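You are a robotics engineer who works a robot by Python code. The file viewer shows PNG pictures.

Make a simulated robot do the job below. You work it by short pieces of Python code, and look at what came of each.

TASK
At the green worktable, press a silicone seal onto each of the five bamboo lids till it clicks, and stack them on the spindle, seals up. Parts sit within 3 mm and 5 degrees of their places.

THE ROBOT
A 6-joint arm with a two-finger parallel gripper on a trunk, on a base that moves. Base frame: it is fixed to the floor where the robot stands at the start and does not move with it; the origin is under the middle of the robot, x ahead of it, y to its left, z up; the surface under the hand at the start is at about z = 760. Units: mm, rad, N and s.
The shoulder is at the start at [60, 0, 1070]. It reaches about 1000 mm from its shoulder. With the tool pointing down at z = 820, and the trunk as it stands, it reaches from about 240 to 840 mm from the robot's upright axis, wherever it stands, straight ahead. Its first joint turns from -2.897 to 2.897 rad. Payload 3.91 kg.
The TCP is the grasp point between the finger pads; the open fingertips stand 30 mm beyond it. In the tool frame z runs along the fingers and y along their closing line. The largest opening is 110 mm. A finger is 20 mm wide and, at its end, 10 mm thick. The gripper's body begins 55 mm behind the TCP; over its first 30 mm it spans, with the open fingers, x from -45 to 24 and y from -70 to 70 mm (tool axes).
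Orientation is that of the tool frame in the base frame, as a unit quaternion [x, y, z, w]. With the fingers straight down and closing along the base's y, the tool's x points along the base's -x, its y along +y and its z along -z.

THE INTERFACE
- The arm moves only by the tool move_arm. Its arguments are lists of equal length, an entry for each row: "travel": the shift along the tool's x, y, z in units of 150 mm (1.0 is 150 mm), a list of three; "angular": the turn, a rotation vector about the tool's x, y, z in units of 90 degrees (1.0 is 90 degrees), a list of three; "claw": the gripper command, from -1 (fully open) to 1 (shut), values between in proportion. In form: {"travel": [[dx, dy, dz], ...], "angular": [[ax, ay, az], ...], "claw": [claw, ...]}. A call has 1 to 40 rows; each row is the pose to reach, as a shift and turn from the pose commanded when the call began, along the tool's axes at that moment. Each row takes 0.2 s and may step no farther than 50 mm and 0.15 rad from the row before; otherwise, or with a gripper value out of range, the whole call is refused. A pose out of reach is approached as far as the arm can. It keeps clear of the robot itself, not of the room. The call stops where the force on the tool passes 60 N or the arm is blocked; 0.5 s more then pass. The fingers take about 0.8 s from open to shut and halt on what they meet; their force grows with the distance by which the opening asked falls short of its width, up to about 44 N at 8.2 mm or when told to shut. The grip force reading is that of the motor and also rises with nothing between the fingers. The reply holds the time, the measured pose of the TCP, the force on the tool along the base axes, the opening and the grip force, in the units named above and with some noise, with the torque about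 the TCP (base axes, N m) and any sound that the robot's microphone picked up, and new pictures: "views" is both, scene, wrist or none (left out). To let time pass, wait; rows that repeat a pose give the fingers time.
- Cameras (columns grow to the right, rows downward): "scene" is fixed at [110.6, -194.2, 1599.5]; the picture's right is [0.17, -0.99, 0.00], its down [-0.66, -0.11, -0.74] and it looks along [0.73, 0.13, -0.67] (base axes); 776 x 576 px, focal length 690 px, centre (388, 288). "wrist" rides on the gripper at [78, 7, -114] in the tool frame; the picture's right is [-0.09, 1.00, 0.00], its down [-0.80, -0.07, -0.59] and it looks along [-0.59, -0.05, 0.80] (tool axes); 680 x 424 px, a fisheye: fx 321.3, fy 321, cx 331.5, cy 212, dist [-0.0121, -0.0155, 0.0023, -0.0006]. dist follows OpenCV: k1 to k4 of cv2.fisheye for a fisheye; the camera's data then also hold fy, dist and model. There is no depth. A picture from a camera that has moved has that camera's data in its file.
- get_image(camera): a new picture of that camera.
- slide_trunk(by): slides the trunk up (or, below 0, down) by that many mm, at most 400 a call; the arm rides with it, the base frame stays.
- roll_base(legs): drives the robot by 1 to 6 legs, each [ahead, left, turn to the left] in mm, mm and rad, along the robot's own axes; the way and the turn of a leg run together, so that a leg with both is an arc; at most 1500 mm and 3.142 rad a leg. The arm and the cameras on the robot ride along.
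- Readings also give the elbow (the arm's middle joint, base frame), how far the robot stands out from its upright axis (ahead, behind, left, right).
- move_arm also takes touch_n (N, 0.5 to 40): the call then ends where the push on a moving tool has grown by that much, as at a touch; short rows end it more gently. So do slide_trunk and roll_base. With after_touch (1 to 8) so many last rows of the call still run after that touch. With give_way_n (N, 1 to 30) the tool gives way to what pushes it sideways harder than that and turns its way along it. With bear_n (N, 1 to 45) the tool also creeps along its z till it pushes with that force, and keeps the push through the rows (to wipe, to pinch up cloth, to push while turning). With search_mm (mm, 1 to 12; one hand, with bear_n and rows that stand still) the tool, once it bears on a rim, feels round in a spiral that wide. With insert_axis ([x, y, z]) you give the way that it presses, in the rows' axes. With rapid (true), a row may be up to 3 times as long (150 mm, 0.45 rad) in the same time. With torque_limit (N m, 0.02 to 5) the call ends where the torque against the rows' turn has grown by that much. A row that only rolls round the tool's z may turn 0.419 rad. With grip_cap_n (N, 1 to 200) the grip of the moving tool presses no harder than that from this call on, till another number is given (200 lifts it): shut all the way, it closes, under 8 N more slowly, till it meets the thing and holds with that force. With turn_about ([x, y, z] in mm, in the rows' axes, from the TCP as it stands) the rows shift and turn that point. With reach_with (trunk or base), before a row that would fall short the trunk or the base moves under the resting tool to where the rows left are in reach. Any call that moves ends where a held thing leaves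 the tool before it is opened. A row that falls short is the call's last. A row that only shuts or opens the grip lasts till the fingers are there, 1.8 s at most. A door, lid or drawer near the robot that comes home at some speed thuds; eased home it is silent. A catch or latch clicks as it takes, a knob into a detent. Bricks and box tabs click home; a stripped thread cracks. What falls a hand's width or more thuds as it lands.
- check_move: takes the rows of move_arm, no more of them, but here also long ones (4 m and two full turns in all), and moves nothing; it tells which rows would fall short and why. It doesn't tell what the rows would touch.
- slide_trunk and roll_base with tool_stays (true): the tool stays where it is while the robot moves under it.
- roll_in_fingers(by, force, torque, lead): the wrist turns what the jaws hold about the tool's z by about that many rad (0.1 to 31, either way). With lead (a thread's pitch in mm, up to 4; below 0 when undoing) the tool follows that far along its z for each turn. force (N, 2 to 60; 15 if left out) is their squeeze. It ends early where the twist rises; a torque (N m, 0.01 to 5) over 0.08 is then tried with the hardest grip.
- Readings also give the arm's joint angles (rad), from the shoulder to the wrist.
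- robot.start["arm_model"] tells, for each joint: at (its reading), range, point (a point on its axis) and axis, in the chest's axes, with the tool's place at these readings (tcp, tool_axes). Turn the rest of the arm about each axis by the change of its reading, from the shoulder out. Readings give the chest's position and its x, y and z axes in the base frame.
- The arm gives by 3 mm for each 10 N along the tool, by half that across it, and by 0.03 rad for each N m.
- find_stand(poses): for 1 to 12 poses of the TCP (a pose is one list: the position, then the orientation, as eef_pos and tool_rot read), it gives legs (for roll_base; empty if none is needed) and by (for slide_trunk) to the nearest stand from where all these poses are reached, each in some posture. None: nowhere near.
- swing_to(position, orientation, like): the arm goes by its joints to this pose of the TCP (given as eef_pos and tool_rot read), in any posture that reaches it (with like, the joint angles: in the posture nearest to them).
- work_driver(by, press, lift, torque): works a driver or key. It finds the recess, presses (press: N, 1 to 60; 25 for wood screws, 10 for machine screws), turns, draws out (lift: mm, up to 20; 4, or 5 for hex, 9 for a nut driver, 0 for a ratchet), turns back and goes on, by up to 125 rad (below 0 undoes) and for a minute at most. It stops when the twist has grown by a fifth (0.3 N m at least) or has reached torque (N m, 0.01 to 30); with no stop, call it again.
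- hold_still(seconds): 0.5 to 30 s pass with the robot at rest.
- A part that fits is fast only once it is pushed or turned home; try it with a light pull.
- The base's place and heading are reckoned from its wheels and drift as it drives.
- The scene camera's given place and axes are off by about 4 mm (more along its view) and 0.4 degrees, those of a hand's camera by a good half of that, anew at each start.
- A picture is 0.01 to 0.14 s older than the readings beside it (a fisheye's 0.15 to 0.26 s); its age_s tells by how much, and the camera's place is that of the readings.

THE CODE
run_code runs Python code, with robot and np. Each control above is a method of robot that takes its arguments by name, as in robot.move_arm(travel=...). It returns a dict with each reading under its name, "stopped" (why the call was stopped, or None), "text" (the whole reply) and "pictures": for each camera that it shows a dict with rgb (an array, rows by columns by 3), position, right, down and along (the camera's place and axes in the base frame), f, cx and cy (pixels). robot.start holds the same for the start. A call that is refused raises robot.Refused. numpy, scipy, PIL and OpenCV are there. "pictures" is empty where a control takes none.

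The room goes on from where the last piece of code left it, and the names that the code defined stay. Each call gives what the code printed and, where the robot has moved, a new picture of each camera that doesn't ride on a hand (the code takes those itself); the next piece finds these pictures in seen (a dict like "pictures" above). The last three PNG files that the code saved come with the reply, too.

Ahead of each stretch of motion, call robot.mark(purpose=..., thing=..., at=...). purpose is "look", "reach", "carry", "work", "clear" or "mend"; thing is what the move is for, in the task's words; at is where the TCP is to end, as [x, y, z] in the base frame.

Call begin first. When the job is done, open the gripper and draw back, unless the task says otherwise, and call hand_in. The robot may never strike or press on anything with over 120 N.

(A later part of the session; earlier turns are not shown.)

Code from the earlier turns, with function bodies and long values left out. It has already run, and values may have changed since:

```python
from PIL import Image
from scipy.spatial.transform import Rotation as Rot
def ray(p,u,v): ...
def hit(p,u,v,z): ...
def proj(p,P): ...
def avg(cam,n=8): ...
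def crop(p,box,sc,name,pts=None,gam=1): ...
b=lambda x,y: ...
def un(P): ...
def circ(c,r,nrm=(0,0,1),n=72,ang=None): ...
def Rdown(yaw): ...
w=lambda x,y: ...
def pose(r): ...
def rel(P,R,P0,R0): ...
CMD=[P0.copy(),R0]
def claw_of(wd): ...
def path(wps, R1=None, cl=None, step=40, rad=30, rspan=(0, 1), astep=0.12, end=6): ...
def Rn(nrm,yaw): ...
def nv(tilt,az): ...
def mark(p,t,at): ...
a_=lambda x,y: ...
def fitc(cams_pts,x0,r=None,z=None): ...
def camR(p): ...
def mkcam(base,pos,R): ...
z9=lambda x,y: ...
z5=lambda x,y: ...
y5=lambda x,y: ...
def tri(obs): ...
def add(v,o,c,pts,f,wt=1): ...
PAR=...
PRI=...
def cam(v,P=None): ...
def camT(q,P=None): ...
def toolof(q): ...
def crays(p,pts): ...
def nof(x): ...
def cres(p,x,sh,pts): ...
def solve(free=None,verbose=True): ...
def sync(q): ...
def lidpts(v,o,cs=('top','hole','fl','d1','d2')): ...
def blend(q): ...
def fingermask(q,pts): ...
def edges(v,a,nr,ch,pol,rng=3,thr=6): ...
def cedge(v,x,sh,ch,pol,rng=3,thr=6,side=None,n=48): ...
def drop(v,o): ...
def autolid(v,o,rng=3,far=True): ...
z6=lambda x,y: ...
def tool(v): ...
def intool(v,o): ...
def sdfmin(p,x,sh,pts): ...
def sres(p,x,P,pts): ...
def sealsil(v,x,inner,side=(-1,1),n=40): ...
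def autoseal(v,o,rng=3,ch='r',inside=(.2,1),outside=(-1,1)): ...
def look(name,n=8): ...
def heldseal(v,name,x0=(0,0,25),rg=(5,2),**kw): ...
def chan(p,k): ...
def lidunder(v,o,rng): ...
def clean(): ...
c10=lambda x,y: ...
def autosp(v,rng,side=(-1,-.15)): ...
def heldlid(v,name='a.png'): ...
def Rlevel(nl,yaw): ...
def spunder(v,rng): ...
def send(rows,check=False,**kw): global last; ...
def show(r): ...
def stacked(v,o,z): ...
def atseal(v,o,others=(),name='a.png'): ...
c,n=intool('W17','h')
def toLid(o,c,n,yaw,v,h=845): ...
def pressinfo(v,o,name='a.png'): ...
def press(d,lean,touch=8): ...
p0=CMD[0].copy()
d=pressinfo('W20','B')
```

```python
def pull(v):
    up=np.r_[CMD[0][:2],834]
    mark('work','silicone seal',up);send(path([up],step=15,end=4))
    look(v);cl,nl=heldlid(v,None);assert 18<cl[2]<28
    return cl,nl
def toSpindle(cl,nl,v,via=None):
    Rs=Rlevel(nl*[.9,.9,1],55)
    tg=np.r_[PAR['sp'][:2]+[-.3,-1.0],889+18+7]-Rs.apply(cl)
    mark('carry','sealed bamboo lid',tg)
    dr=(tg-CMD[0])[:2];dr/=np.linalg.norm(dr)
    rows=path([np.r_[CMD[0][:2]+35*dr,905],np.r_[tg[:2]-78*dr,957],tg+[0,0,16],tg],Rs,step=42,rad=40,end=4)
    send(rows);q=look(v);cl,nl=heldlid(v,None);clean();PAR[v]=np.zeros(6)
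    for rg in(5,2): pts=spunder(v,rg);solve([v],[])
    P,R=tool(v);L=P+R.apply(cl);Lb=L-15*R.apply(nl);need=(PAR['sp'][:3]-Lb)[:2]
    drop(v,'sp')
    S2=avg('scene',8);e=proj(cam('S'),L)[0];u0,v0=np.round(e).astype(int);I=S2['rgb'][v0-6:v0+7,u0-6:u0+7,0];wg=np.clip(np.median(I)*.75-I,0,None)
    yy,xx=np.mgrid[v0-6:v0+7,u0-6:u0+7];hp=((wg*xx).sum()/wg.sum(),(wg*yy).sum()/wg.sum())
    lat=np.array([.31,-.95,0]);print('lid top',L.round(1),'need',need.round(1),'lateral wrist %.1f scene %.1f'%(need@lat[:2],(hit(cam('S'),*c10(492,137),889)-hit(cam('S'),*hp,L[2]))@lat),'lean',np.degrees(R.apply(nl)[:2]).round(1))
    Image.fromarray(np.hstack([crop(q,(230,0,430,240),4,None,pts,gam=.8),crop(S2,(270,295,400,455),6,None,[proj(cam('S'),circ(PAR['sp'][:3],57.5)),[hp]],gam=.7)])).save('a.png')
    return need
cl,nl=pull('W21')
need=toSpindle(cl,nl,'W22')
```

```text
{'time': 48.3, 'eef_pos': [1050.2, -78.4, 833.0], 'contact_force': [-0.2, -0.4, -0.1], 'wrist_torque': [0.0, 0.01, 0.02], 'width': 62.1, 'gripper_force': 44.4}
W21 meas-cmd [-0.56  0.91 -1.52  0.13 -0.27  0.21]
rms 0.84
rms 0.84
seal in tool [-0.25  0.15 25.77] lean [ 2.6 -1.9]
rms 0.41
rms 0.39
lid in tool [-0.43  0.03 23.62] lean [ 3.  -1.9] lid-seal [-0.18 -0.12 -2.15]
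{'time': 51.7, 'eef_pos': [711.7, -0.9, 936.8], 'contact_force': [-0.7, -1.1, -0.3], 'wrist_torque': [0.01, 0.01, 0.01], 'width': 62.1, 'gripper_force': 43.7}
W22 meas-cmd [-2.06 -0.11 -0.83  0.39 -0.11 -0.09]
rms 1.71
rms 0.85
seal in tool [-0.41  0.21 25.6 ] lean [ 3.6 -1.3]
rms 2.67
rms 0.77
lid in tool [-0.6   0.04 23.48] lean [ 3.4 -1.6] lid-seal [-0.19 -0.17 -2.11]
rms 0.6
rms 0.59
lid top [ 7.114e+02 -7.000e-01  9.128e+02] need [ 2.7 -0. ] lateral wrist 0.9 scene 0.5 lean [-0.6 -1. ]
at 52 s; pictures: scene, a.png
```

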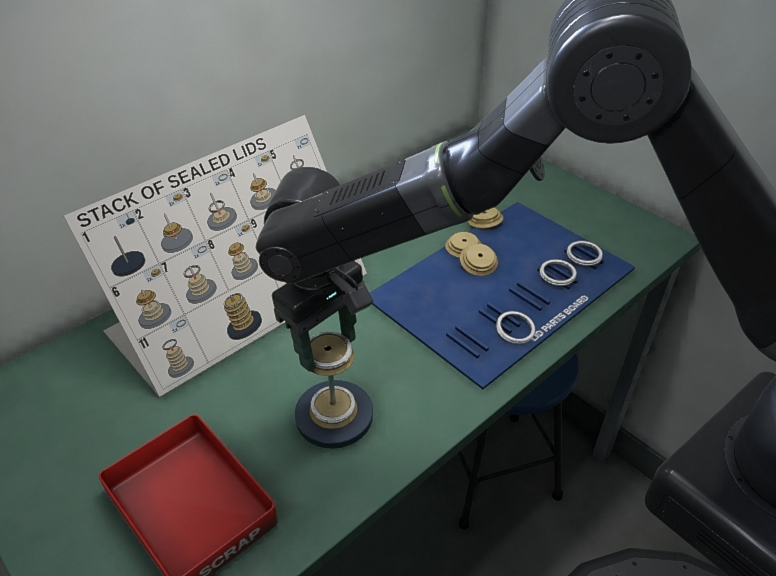

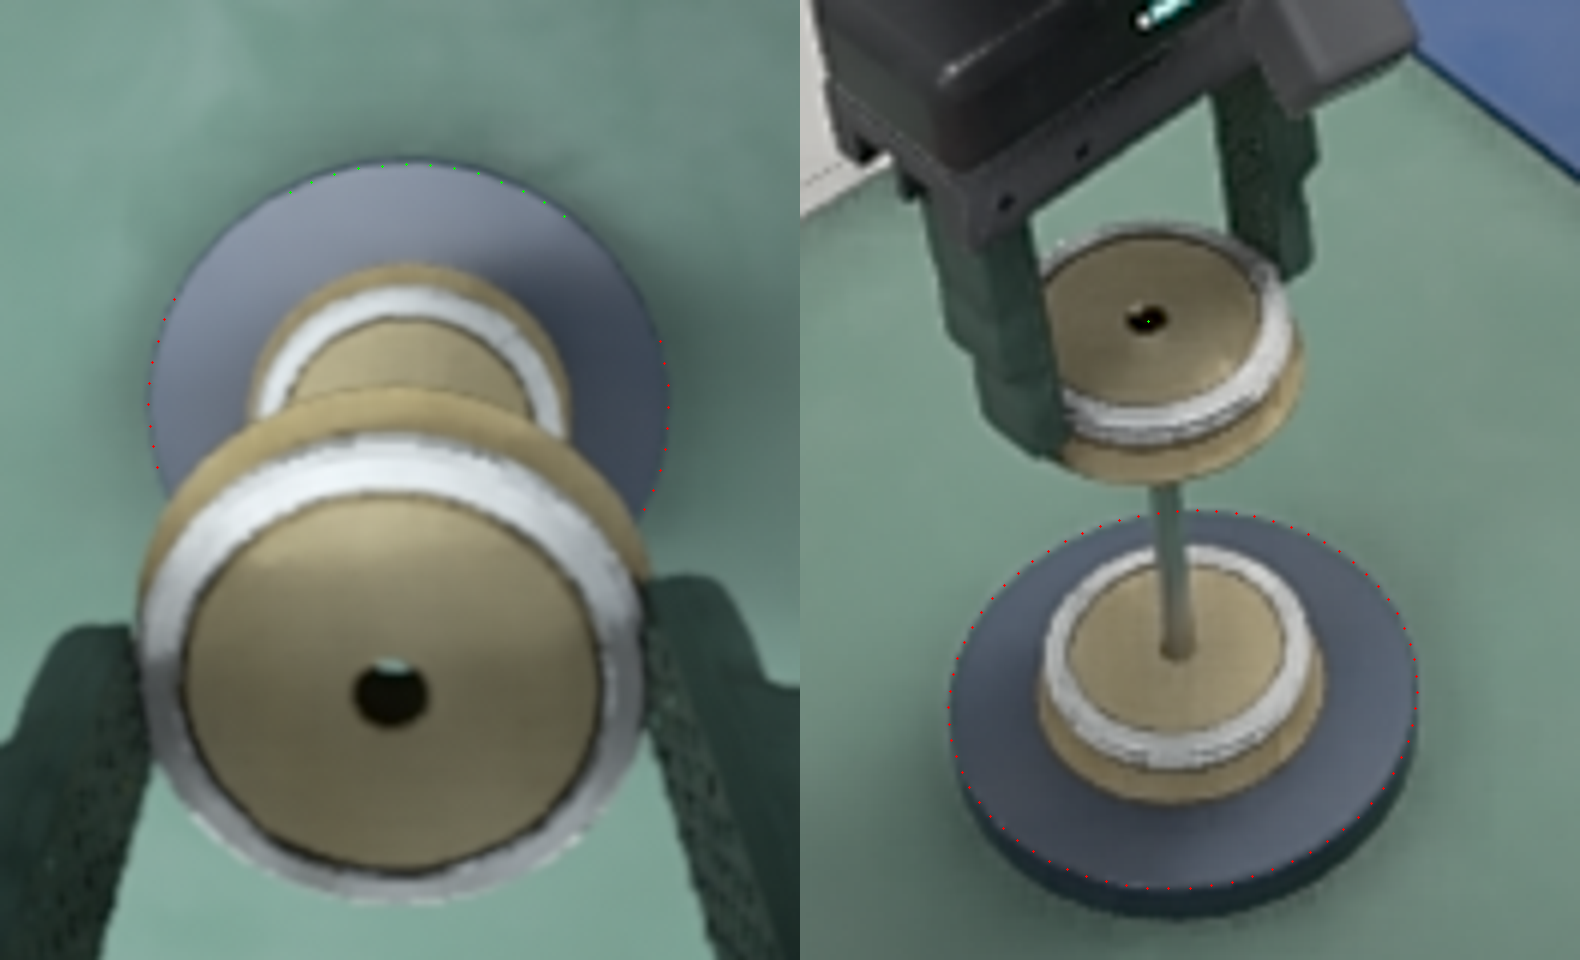

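```python
def thread(need,zend,zseat):
    xy=CMD[0][:2]+need;z0=CMD[0][2]
    zs=[z0-2,z0-5,z0-9]+list(np.arange(z0-13,zseat+4,-5));zs+=list(np.linspace(zs[-1],zend,int(np.ceil((zs[-1]-zend)/2.5))+1)[1:])
    mark('carry','sealed bamboo lid',np.r_[xy,zseat])
    return send([(np.r_[xy,z],CMD[1],1) for z in zs],touch_n=10)
r=thread(np.array([2.1,.2]),835,835.5)
W23=look('W23');crop(W23,(200,20,460,270),4,'a.png',gam=.8)
```

```text
{'time': 56.6, 'eef_pos': [714.2, -1.4, 834.6], 'contact_force': [-1.2, 0.6, 1.6], 'wrist_torque': [0.0, -0.03, 0.0], 'width': 62.1, 'gripper_force': 43.4}
W23 meas-cmd [-1.34 -0.62  0.62  0.44 -0.06 -0.05]
at 57 s; pictures: scene, a.png
```

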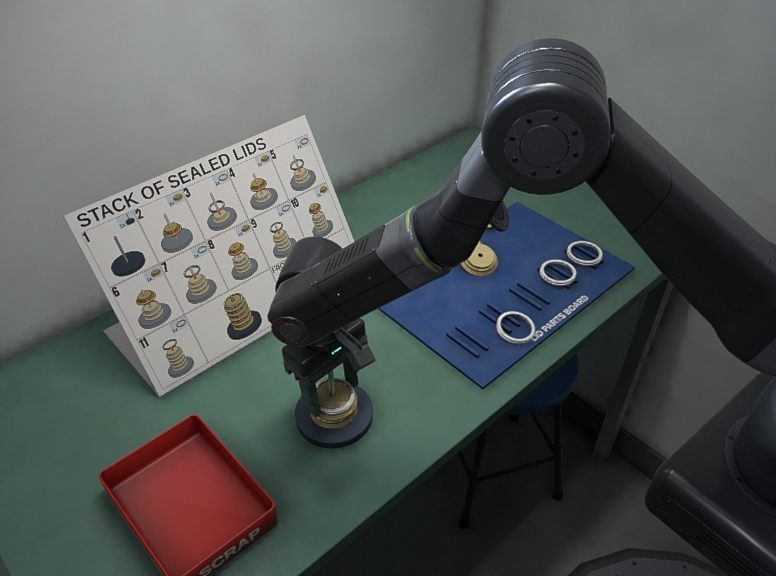

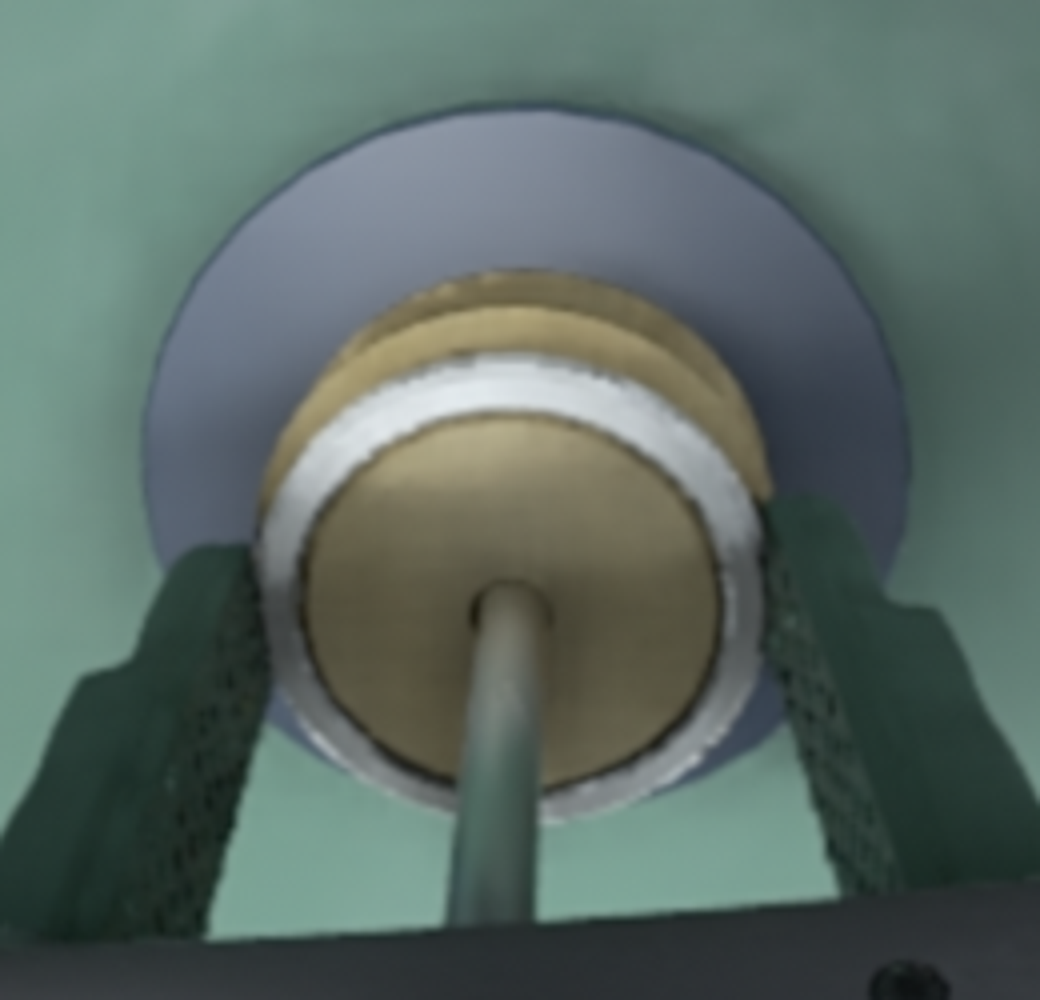

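```python
def letgo(wd,thing='sealed bamboo lid'):
    mark('clear',thing,CMD[0]);return send([(CMD[0],CMD[1],claw_of(wd))])
letgo(84)
nC=nof(PAR['C']);g=PAR['C'][:3]+12.5*nC;print(PAR['C'])
mark('reach','bamboo lid',g)
rows=path([np.r_[CMD[0][:2],950],g+100*nC+[-30,15,0],g+50*nC,g],Rn(nC,26),step=45,rad=30,end=4,rspan=(.25,.85))
print(len(rows));r=send(rows)
def atlid(v,o,others=(),far=False):
    clean();q=look(v)
    for rg in(6,2):
        pts=autolid(v,o,rg,far)
        for k in others: pts+=autoseal(v,k,rg) if k[0]=='s' else autolid(v,k,rg,False)
        solve([v],[])
    c,n=intool(v,o);print('map: lid in tool',c.round(2),np.degrees(n[:2]).round(1),'tool-cmd',(tool(v)[0]-CMD[0]).round(1))
    crop(q,(0,0,560,300),3,'a.png',pts,gam=.8);return c
c=atlid('W24','C',['s2','s4','s5'])
```

```text
{'time': 57.4, 'eef_pos': [715.7, -2.1, 833.8], 'contact_force': [-0.9, -0.8, -1.2], 'wrist_torque': [0.01, -0.03, -0.02], 'width': 83.9, 'gripper_force': 0.0}
    ['mean force: [-0.55, 1.16, 1.65]']
[ 1.08876724e+03 -1.85009778e+02  7.92406329e+02 -2.74902394e-01
 -1.25127605e-01]
18
{'time': 61.3, 'eef_pos': [1084.9, -187.5, 802.8], 'contact_force': [-0.8, -0.6, 0.2], 'wrist_torque': [-0.04, 0.03, -0.01], 'width': 83.9, 'gripper_force': 0.0}
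W24 meas-cmd [-0.09 -1.03 -1.53  0.38 -0.13  0.1 ]
rms 2.22
rms 0.83
map: lid in tool [-0.98  0.58 13.4 ] [-0.2  0.1] tool-cmd [-0.9 -1.1  0.6]
at 61 s; pictures: scene, a.png
```

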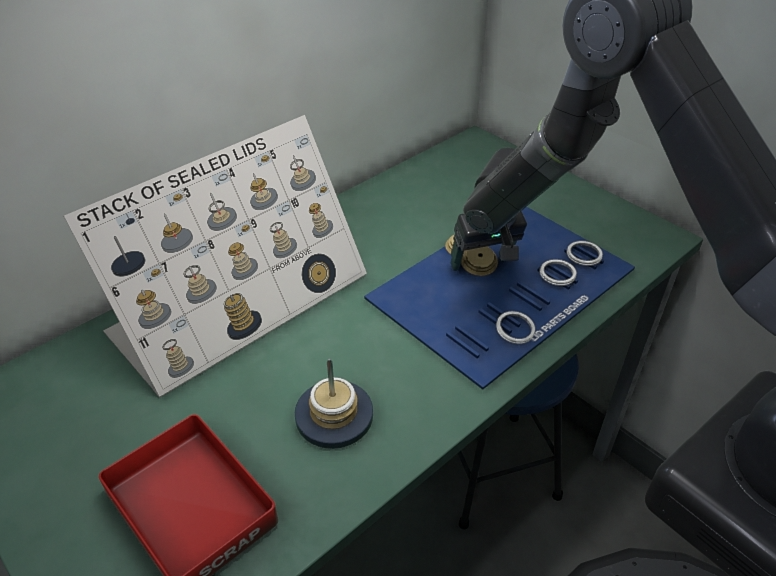

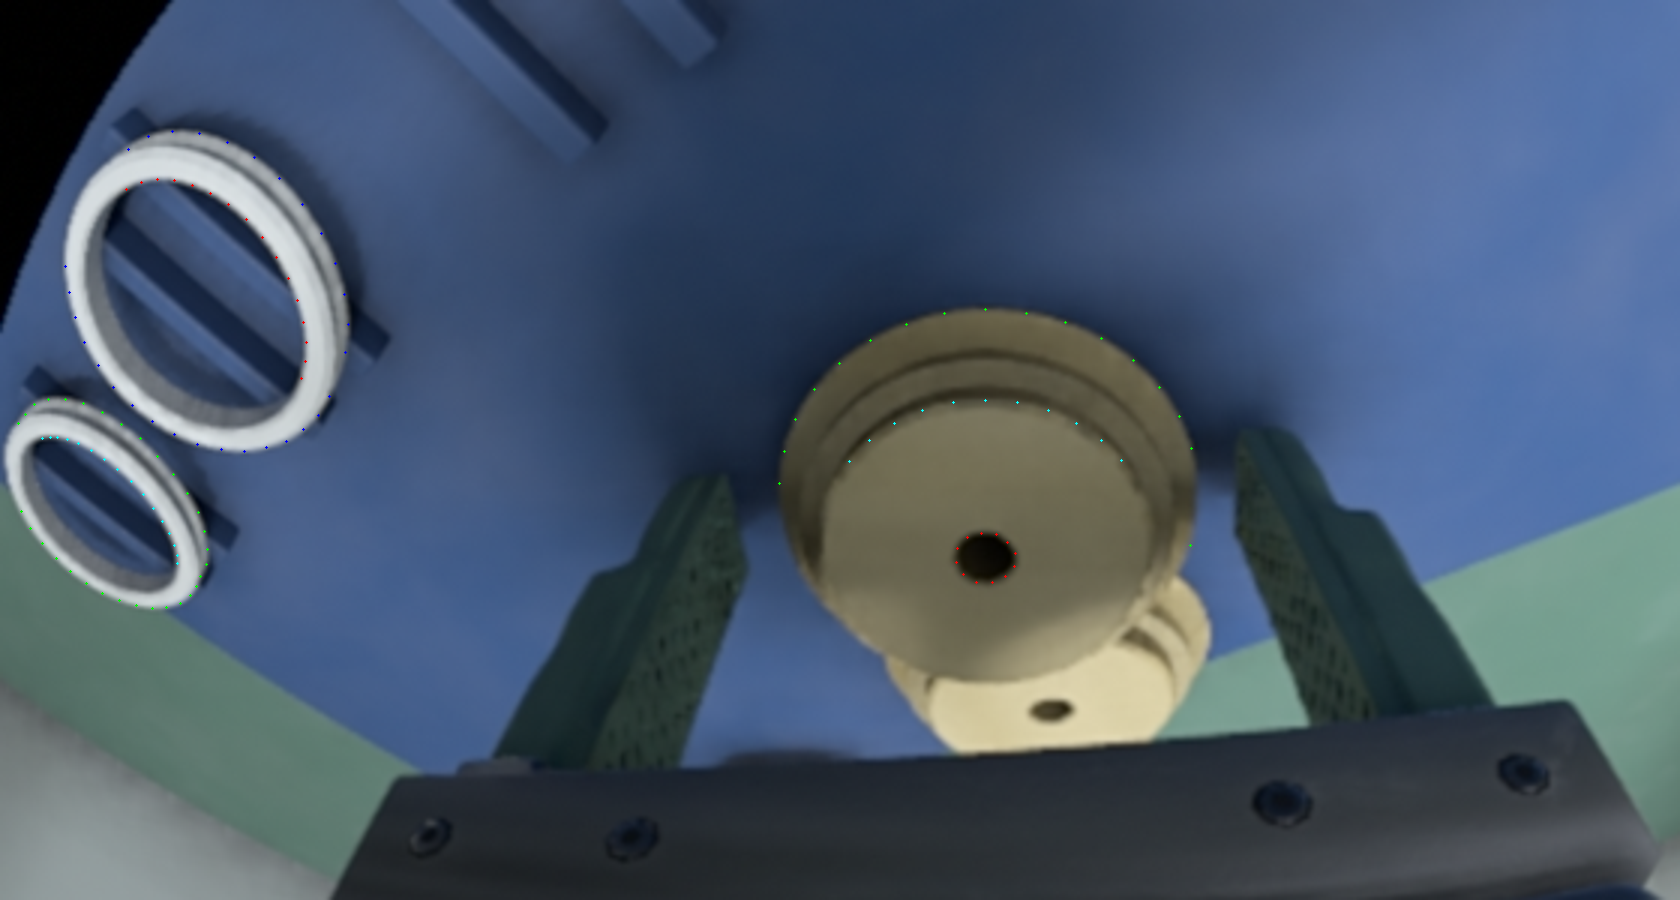

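```python
g=CMD[0]+CMD[1].apply([-.8,.5,.8])
mark('reach','bamboo lid',g)
r=send([(g,CMD[1],1)],grip_cap_n=20)
assert 67<r['width']<72
spot=np.array([1062,-197,796.5])
mark('carry','bamboo lid',spot)
r=send(path([CMD[0]+12*nC,spot+[0,0,17],spot+[0,0,6]],Rdown(28),step=15,rad=10,end=3,rspan=(.15,.9)))
r=send([(spot+[0,0,d],CMD[1],1) for d in (4,2,1,0,-1,-2,-3,-4)],touch_n=4)
W25=look('W25');crop(W25,(0,0,680,424),2,'a.png',gam=.7)
```

```text
{'time': 62.3, 'eef_pos': [1086.5, -185.6, 801.0], 'contact_force': [-0.9, 0.0, 0.8], 'wrist_torque': [-0.03, 0.02, -0.01], 'width': 71.7, 'gripper_force': 0.1}
{'time': 64.0, 'eef_pos': [1062.8, -196.5, 800.8], 'contact_force': [0.3, 0.4, -0.7], 'wrist_torque': [0.02, 0.03, 0.02], 'width': 67.1, 'gripper_force': 21.7}
{'time': 65.2, 'eef_pos': [1061.2, -197.4, 797.1], 'contact_force': [-0.5, -0.4, 0.2], 'wrist_torque': [0.03, -0.03, 0.03], 'width': 67.1, 'gripper_force': 21.8}
    ['stopped in row 3: the force on the tool changed by as much as was asked; the commanded pos']
W25 meas-cmd [-0.69  0.28  0.51  0.09 -0.11 -0.16]
at 65 s; pictures: scene, a.png
```

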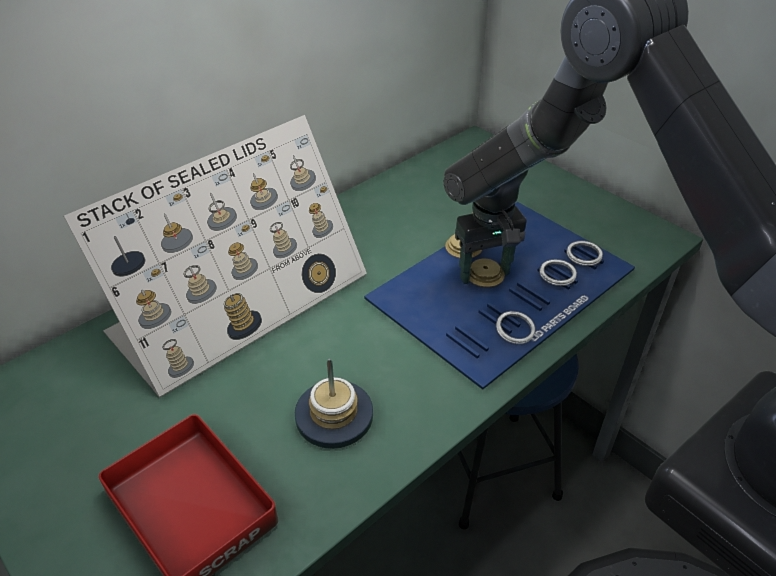

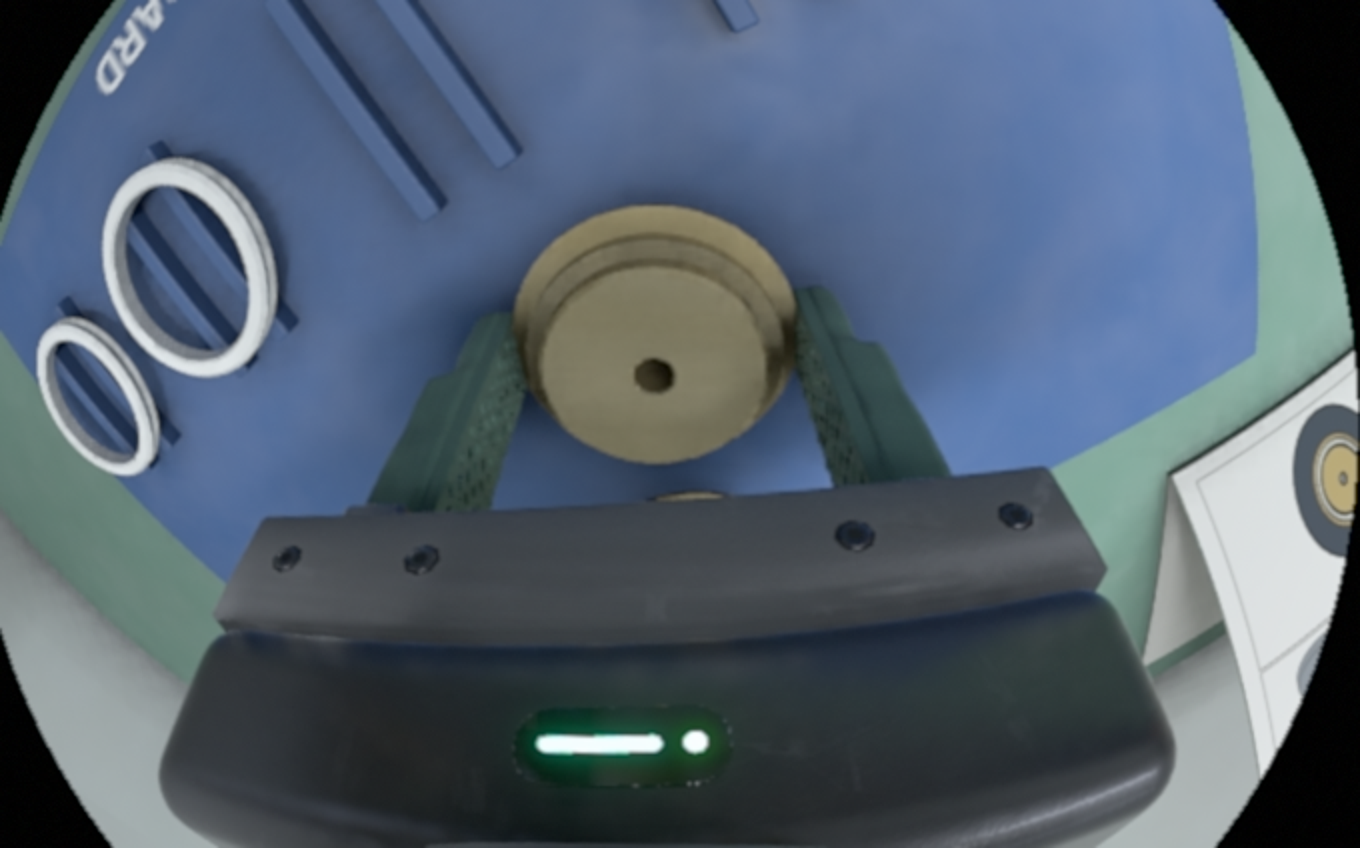

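```python
letgo(80,'bamboo lid')
def flatlid(v,o,xy,others):
    clean();look(v)
    for rg in(5,2):
        for k in others: autoseal(v,k,rg)
        if others: solve([v],[])
    PAR[o]=np.r_[xy,784.4,0,0.];PRI[o]=(PAR[o].copy(),np.r_[99,99,.4,.003,.003])
    for rg in(6,2): pts=autolid(v,o,rg);solve([o],[o] if rg==2 else [])
flatlid('W26','Cf',[1061.5,-197],['s4','s5'])
g=PAR['s4'][:3]+[0,0,26]
mark('reach','silicone seal',g)
r=send(path([np.r_[CMD[0][:2],842],np.r_[g[:2],842],g],Rdown(24),claw_of(76),step=35,rad=20,end=4,rspan=(.15,.8)))
c=atseal('W27','s4',['s2'])
```

```text
{'time': 66.0, 'eef_pos': [1061.3, -197.3, 797.0], 'contact_force': [0.1, 0.6, 0.5], 'wrist_torque': [0.0, 0.0, 0.0], 'width': 80.0, 'gripper_force': 0.0}
    ['mean force: [-0.02, -0.14, 0.07]']
W26 meas-cmd [-0.58  0.33  0.41  0.04 -0.03 -0.17]
rms 0.91
rms 0.54
rms 2.27
rms 0.66
Cf [1060.2 -196.6  784.4] tilt 0.2 az -165 sd [0.1 0.1 0.2] [0.2 0.1]
{'time': 68.4, 'eef_pos': [1084.5, -325.4, 805.0], 'contact_force': [-0.4, -0.7, 1.1], 'wrist_torque': [-0.04, -0.02, 0.01], 'width': 77.1, 'gripper_force': 0.1}
W27 meas-cmd [2.37 0.96 0.65 0.3  0.04 0.3 ]
rms 1.21
rms 0.72
rms 0.7
seal in tool [ 2.36  0.38 27.66] lean [-0.5  0.4]
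map: seal in tool [ 2.26  0.35 27.9 ] [-0.1  0.3] tool-cmd [2.3 0.4 1.9]
at 68 s; pictures: scene, a.png
```

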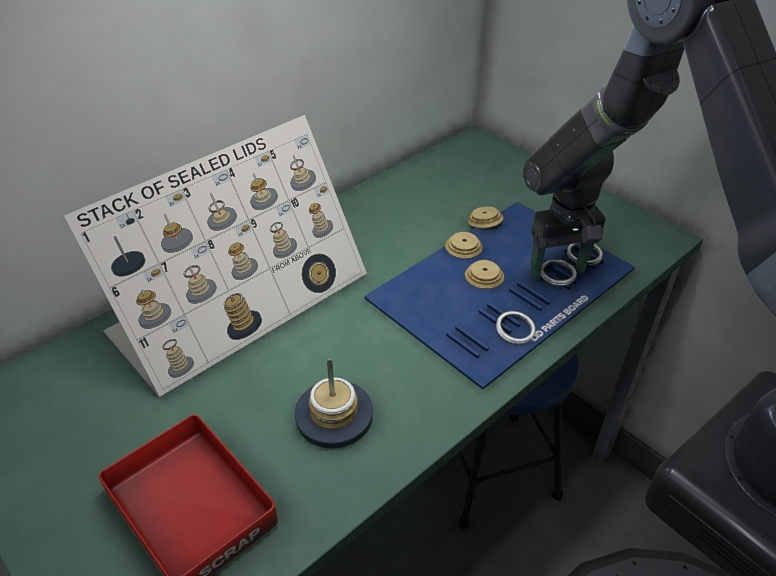

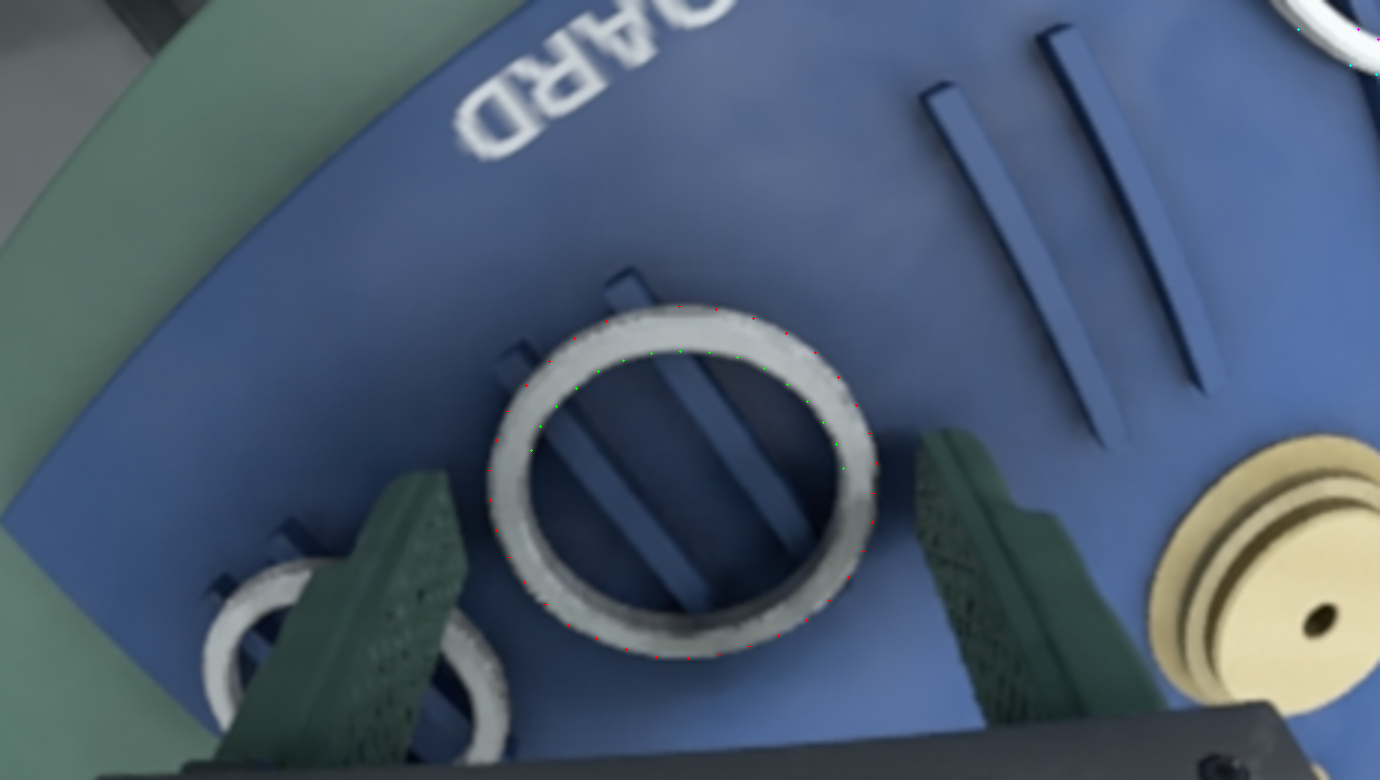

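```python
def gripseal(c,v,zt=25.5):
    g=CMD[0]+CMD[1].apply([c[0]*.9,c[1]*.8,c[2]-zt])
    mark('reach','silicone seal',g)
    r=send([(g,CMD[1],1)],grip_cap_n=40)
    assert 60<r['width']<64 and r['gripper_force']>25
    look(v);heldseal(v,'h',(0,0,25));return intool(v,'h')
c,n=gripseal(c,'W28')
d=toLid('Cf',c,n,35,'W29',842)
```

```text
{'time': 69.6, 'eef_pos': [1080.9, -326.4, 803.5], 'contact_force': [-1.0, 0.1, 0.3], 'wrist_torque': [0.02, 0.01, -0.01], 'width': 61.7, 'gripper_force': 44.1}
W28 meas-cmd [1.54 0.79 0.77 0.26 0.28 0.23]
rms 0.5
rms 0.42
seal in tool [-0.72  0.22 23.41] lean [-0.3  1. ]
{'time': 71.7, 'eef_pos': [1062.6, -198.1, 818.1], 'contact_force': [0.5, -0.5, 0.3], 'wrist_torque': [0.03, -0.02, -0.03], 'width': 61.7, 'gripper_force': 44.0}
W29 meas-cmd [ 1.68 -0.16  1.25  0.1   0.16  0.2 ]
rms 0.73
rms 0.77
rms 0.63
rms 0.69
seal in tool [-0.7   0.26 23.35] lean [-0.3  1.2]
lid in tool [-0.23  1.29 34.29] lid [1060.7 -196.   783.8] lid-seal (base) [ -1.06   0.73 -10.93] seal lean (base) [-0.1  0.3]
at 72 s; pictures: scene, a.png
```

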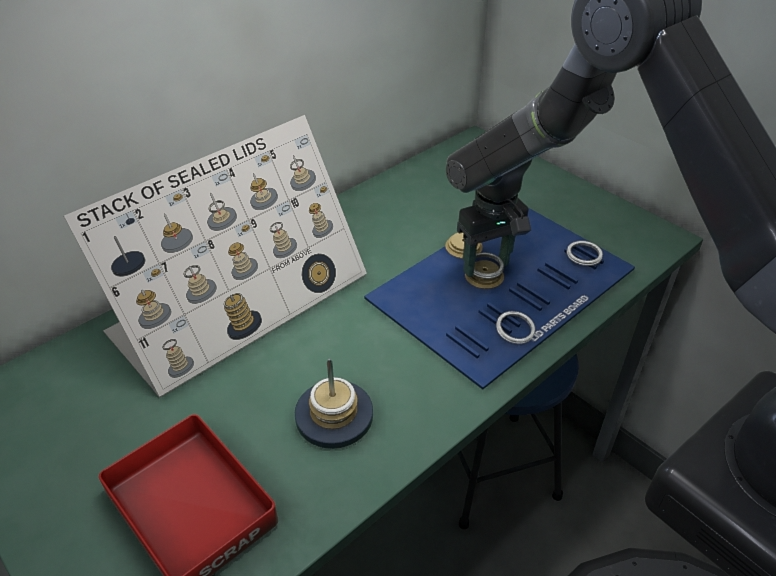

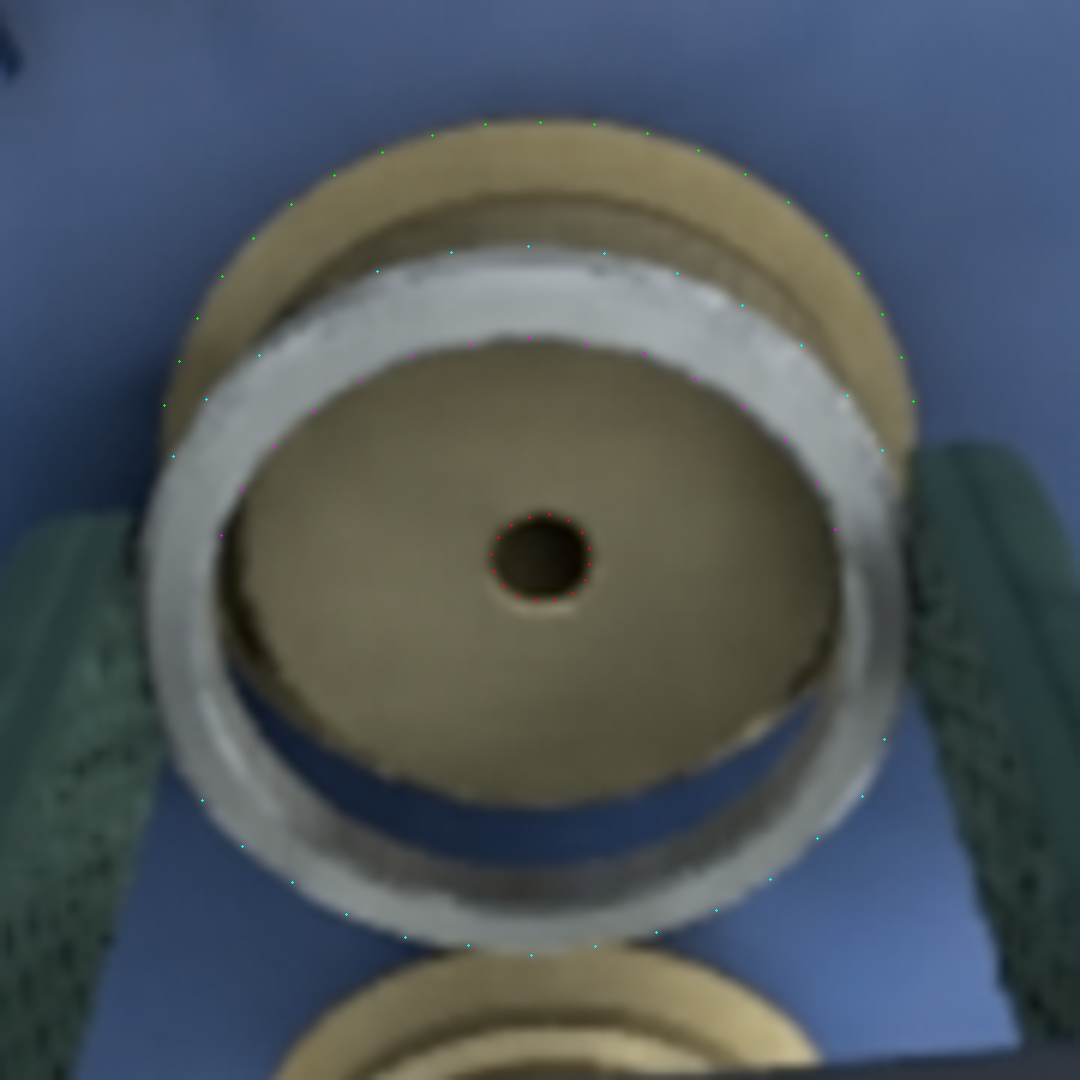

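```python
r=press(d,PAR['h'][3:],18)
d=pressinfo('W30','Cf')
```

```text
{'time': 74.0, 'eef_pos': [1058.6, -195.8, 807.2], 'contact_force': [-3.0, 0.2, 15.1], 'wrist_torque': [-0.3, -0.11, -0.09], 'width': 61.7, 'gripper_force': 43.7}
    ['heard: snap']
W30 meas-cmd [ 0.75  0.8   7.92 -0.13 -0.03  0.08]
rms 2.62
rms 0.77
rms 0.77
rms 0.54
seal in tool [-0.44  0.24 22.95] lean [-0.6  0.9]
lid in tool [-1.19  0.11 21.56] lid [1059.9 -195.2  785.2] lid-seal (base) [0.69 0.31 1.39] seal lean (base) [0.2 0.3]
at 74 s; pictures: scene, a.png
```

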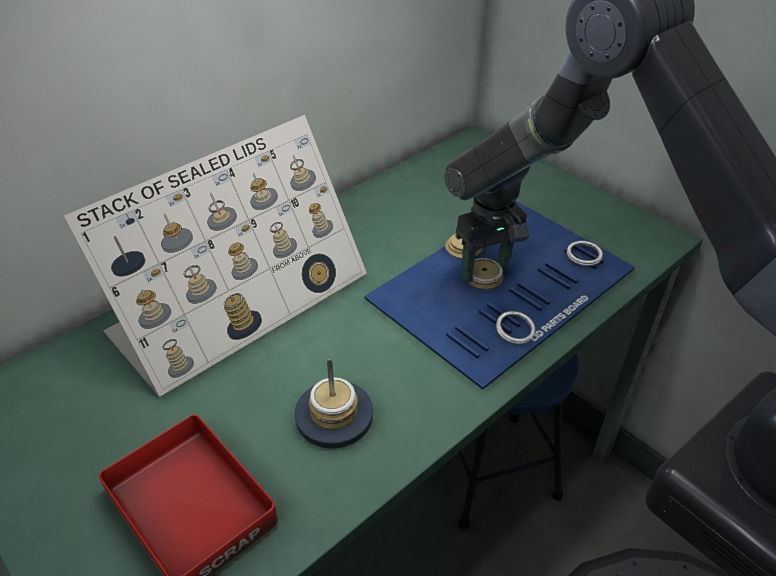

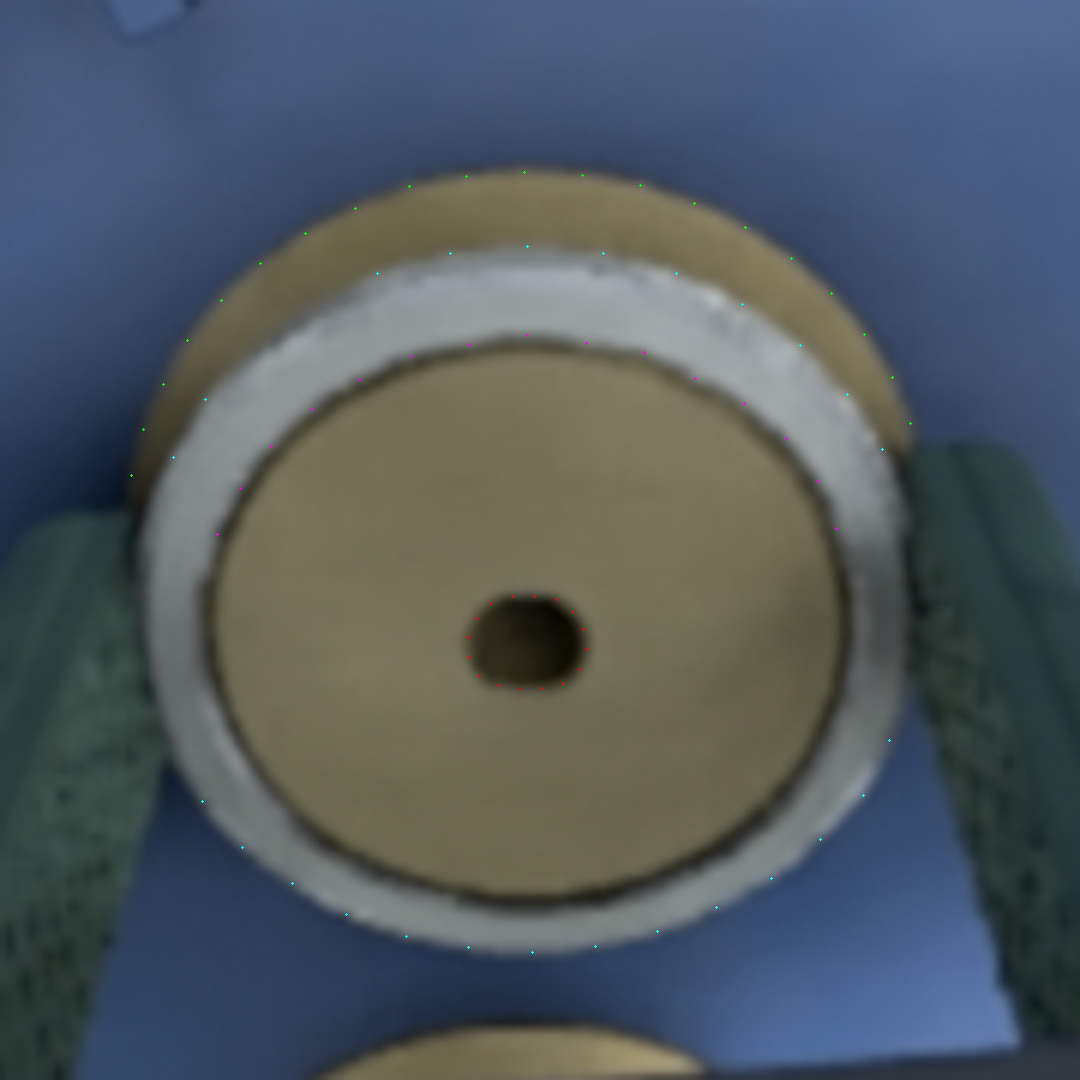

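```python
S3=avg('scene',10)
cl,nl=pull('W31')
need=toSpindle(cl,nl,'W32')
```

```text
{'time': 75.3, 'eef_pos': [1057.1, -196.4, 835.1], 'contact_force': [-0.2, 0.7, 0.2], 'wrist_torque': [0.04, 0.0, 0.01], 'width': 61.7, 'gripper_force': 43.6}
W31 meas-cmd [-0.48  0.63  0.83  0.28  0.1   0.14]
rms 0.89
rms 0.87
seal in tool [-0.54  0.27 23.08] lean [-0.7  0.8]
rms 0.76
rms 0.8
lid in tool [-0.98  0.03 21.19] lean [-0.2  0.3] lid-seal [-0.44 -0.24 -1.89]
{'time': 79.1, 'eef_pos': [715.7, -3.8, 938.0], 'contact_force': [0.1, 0.4, 0.0], 'wrist_torque': [-0.01, -0.01, -0.02], 'width': 61.7, 'gripper_force': 44.1}
W32 meas-cmd [ 2.69 -1.47  2.97  0.38  0.05  0.04]
rms 0.75
rms 0.74
seal in tool [-0.56  0.25 22.89] lean [-0.8  0.4]
rms 2.65
rms 1.05
lid in tool [-1.690e+00  2.000e-02  2.222e+01] lean [-0.7  0.1] lid-seal [-1.13 -0.22 -0.67]
rms 0.67
rms 0.72
lid top [715.4  -1.2 915.1] need [-1.   0.7] lateral wrist -1.0 scene -1.9 lean [ 0.7 -0.1]
at 79 s; pictures: scene, a.png
```

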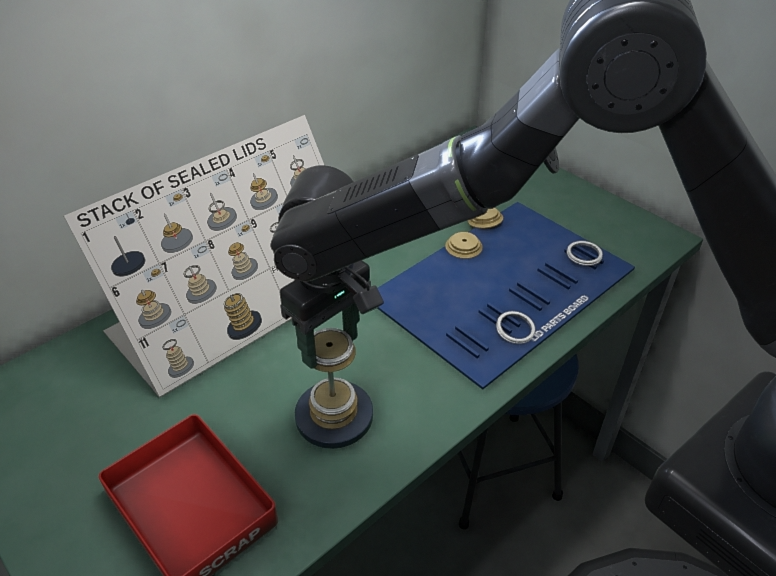

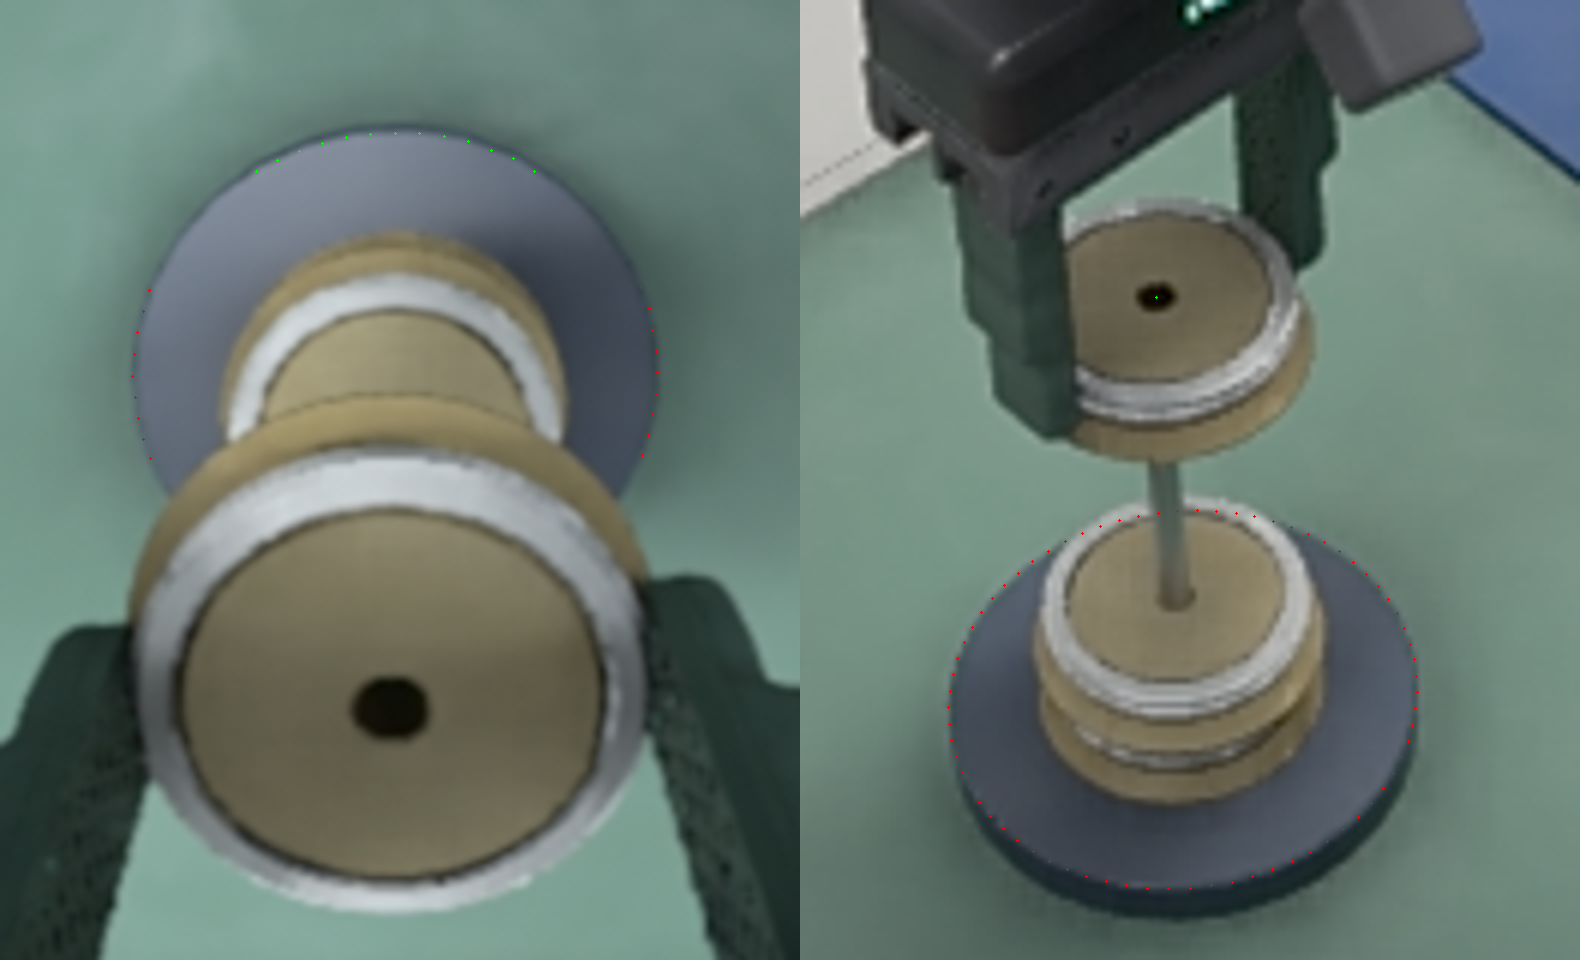

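```python
r=thread(np.array([-1.0,1.3]),846,850)
W33=look('W33');crop(W33,(200,20,460,270),4,'a.png',gam=.8)
```

```text
{'time': 83.8, 'eef_pos': [712.9, -2.5, 851.2], 'contact_force': [4.1, 0.0, 4.6], 'wrist_torque': [-0.06, -0.08, -0.01], 'width': 61.7, 'gripper_force': 43.6}
W33 meas-cmd [ 0.66 -0.77  5.27  0.41 -0.08  0.03]
at 84 s; pictures: scene, a.png
```

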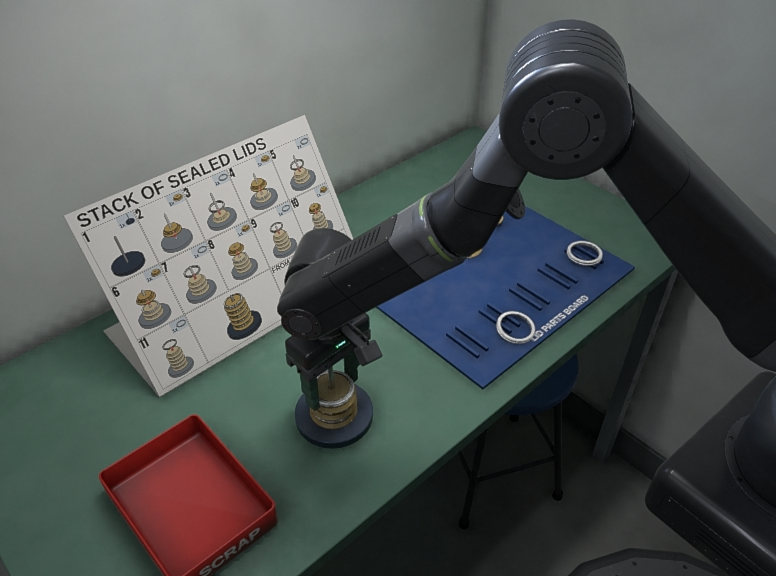

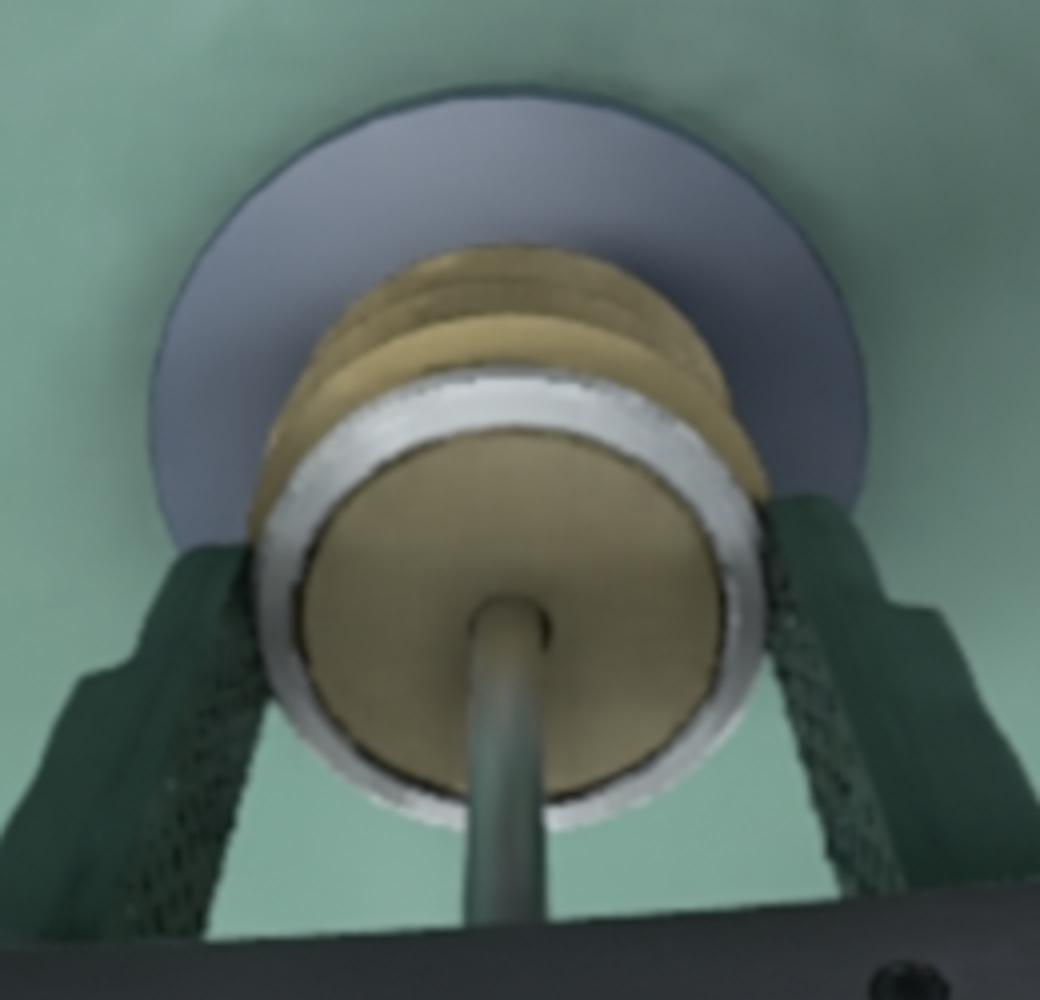

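```python
CMD[0]=CMD[0]+[.7,0,1.]
mark('clear','sealed bamboo lid',CMD[0]+[0,0,2]);send([(CMD[0]+[0,0,2],CMD[1],claw_of(76))])
ns=nof(PAR['s2']);g=PAR['s2'][:3]+27.5*ns
mark('reach','silicone seal',g)
rows=path([np.r_[CMD[0][:2],950],g+85*ns+[-20,25,0],g+40*ns,g],Rn(ns,50),step=45,rad=30,end=4,rspan=(.25,.85))
print(len(rows));r=send(rows)
clean();c=atseal('W34','s2',['s5'])
```

```text
{'time': 84.7, 'eef_pos': [710.8, -2.7, 849.6], 'contact_force': [-0.8, 0.5, 0.0], 'wrist_torque': [0.02, 0.01, 0.0], 'width': 75.9, 'gripper_force': 0.1}
16
{'time': 88.8, 'eef_pos': [931.6, -260.4, 803.0], 'contact_force': [0.5, -0.9, -0.1], 'wrist_torque': [-0.01, 0.03, 0.02], 'width': 75.9, 'gripper_force': 0.0}
W34 meas-cmd [0.74 0.84 0.6  0.3  0.15 0.34]
rms 1.35
rms 0.71
rms 0.77
seal in tool [ 1.21  0.28 27.23] lean [-1.   0.9]
map: seal in tool [ 0.99  0.19 27.71] [-0.2  0.4] tool-cmd [0.9 0.4 0.3]
at 89 s; pictures: scene, a.png
```

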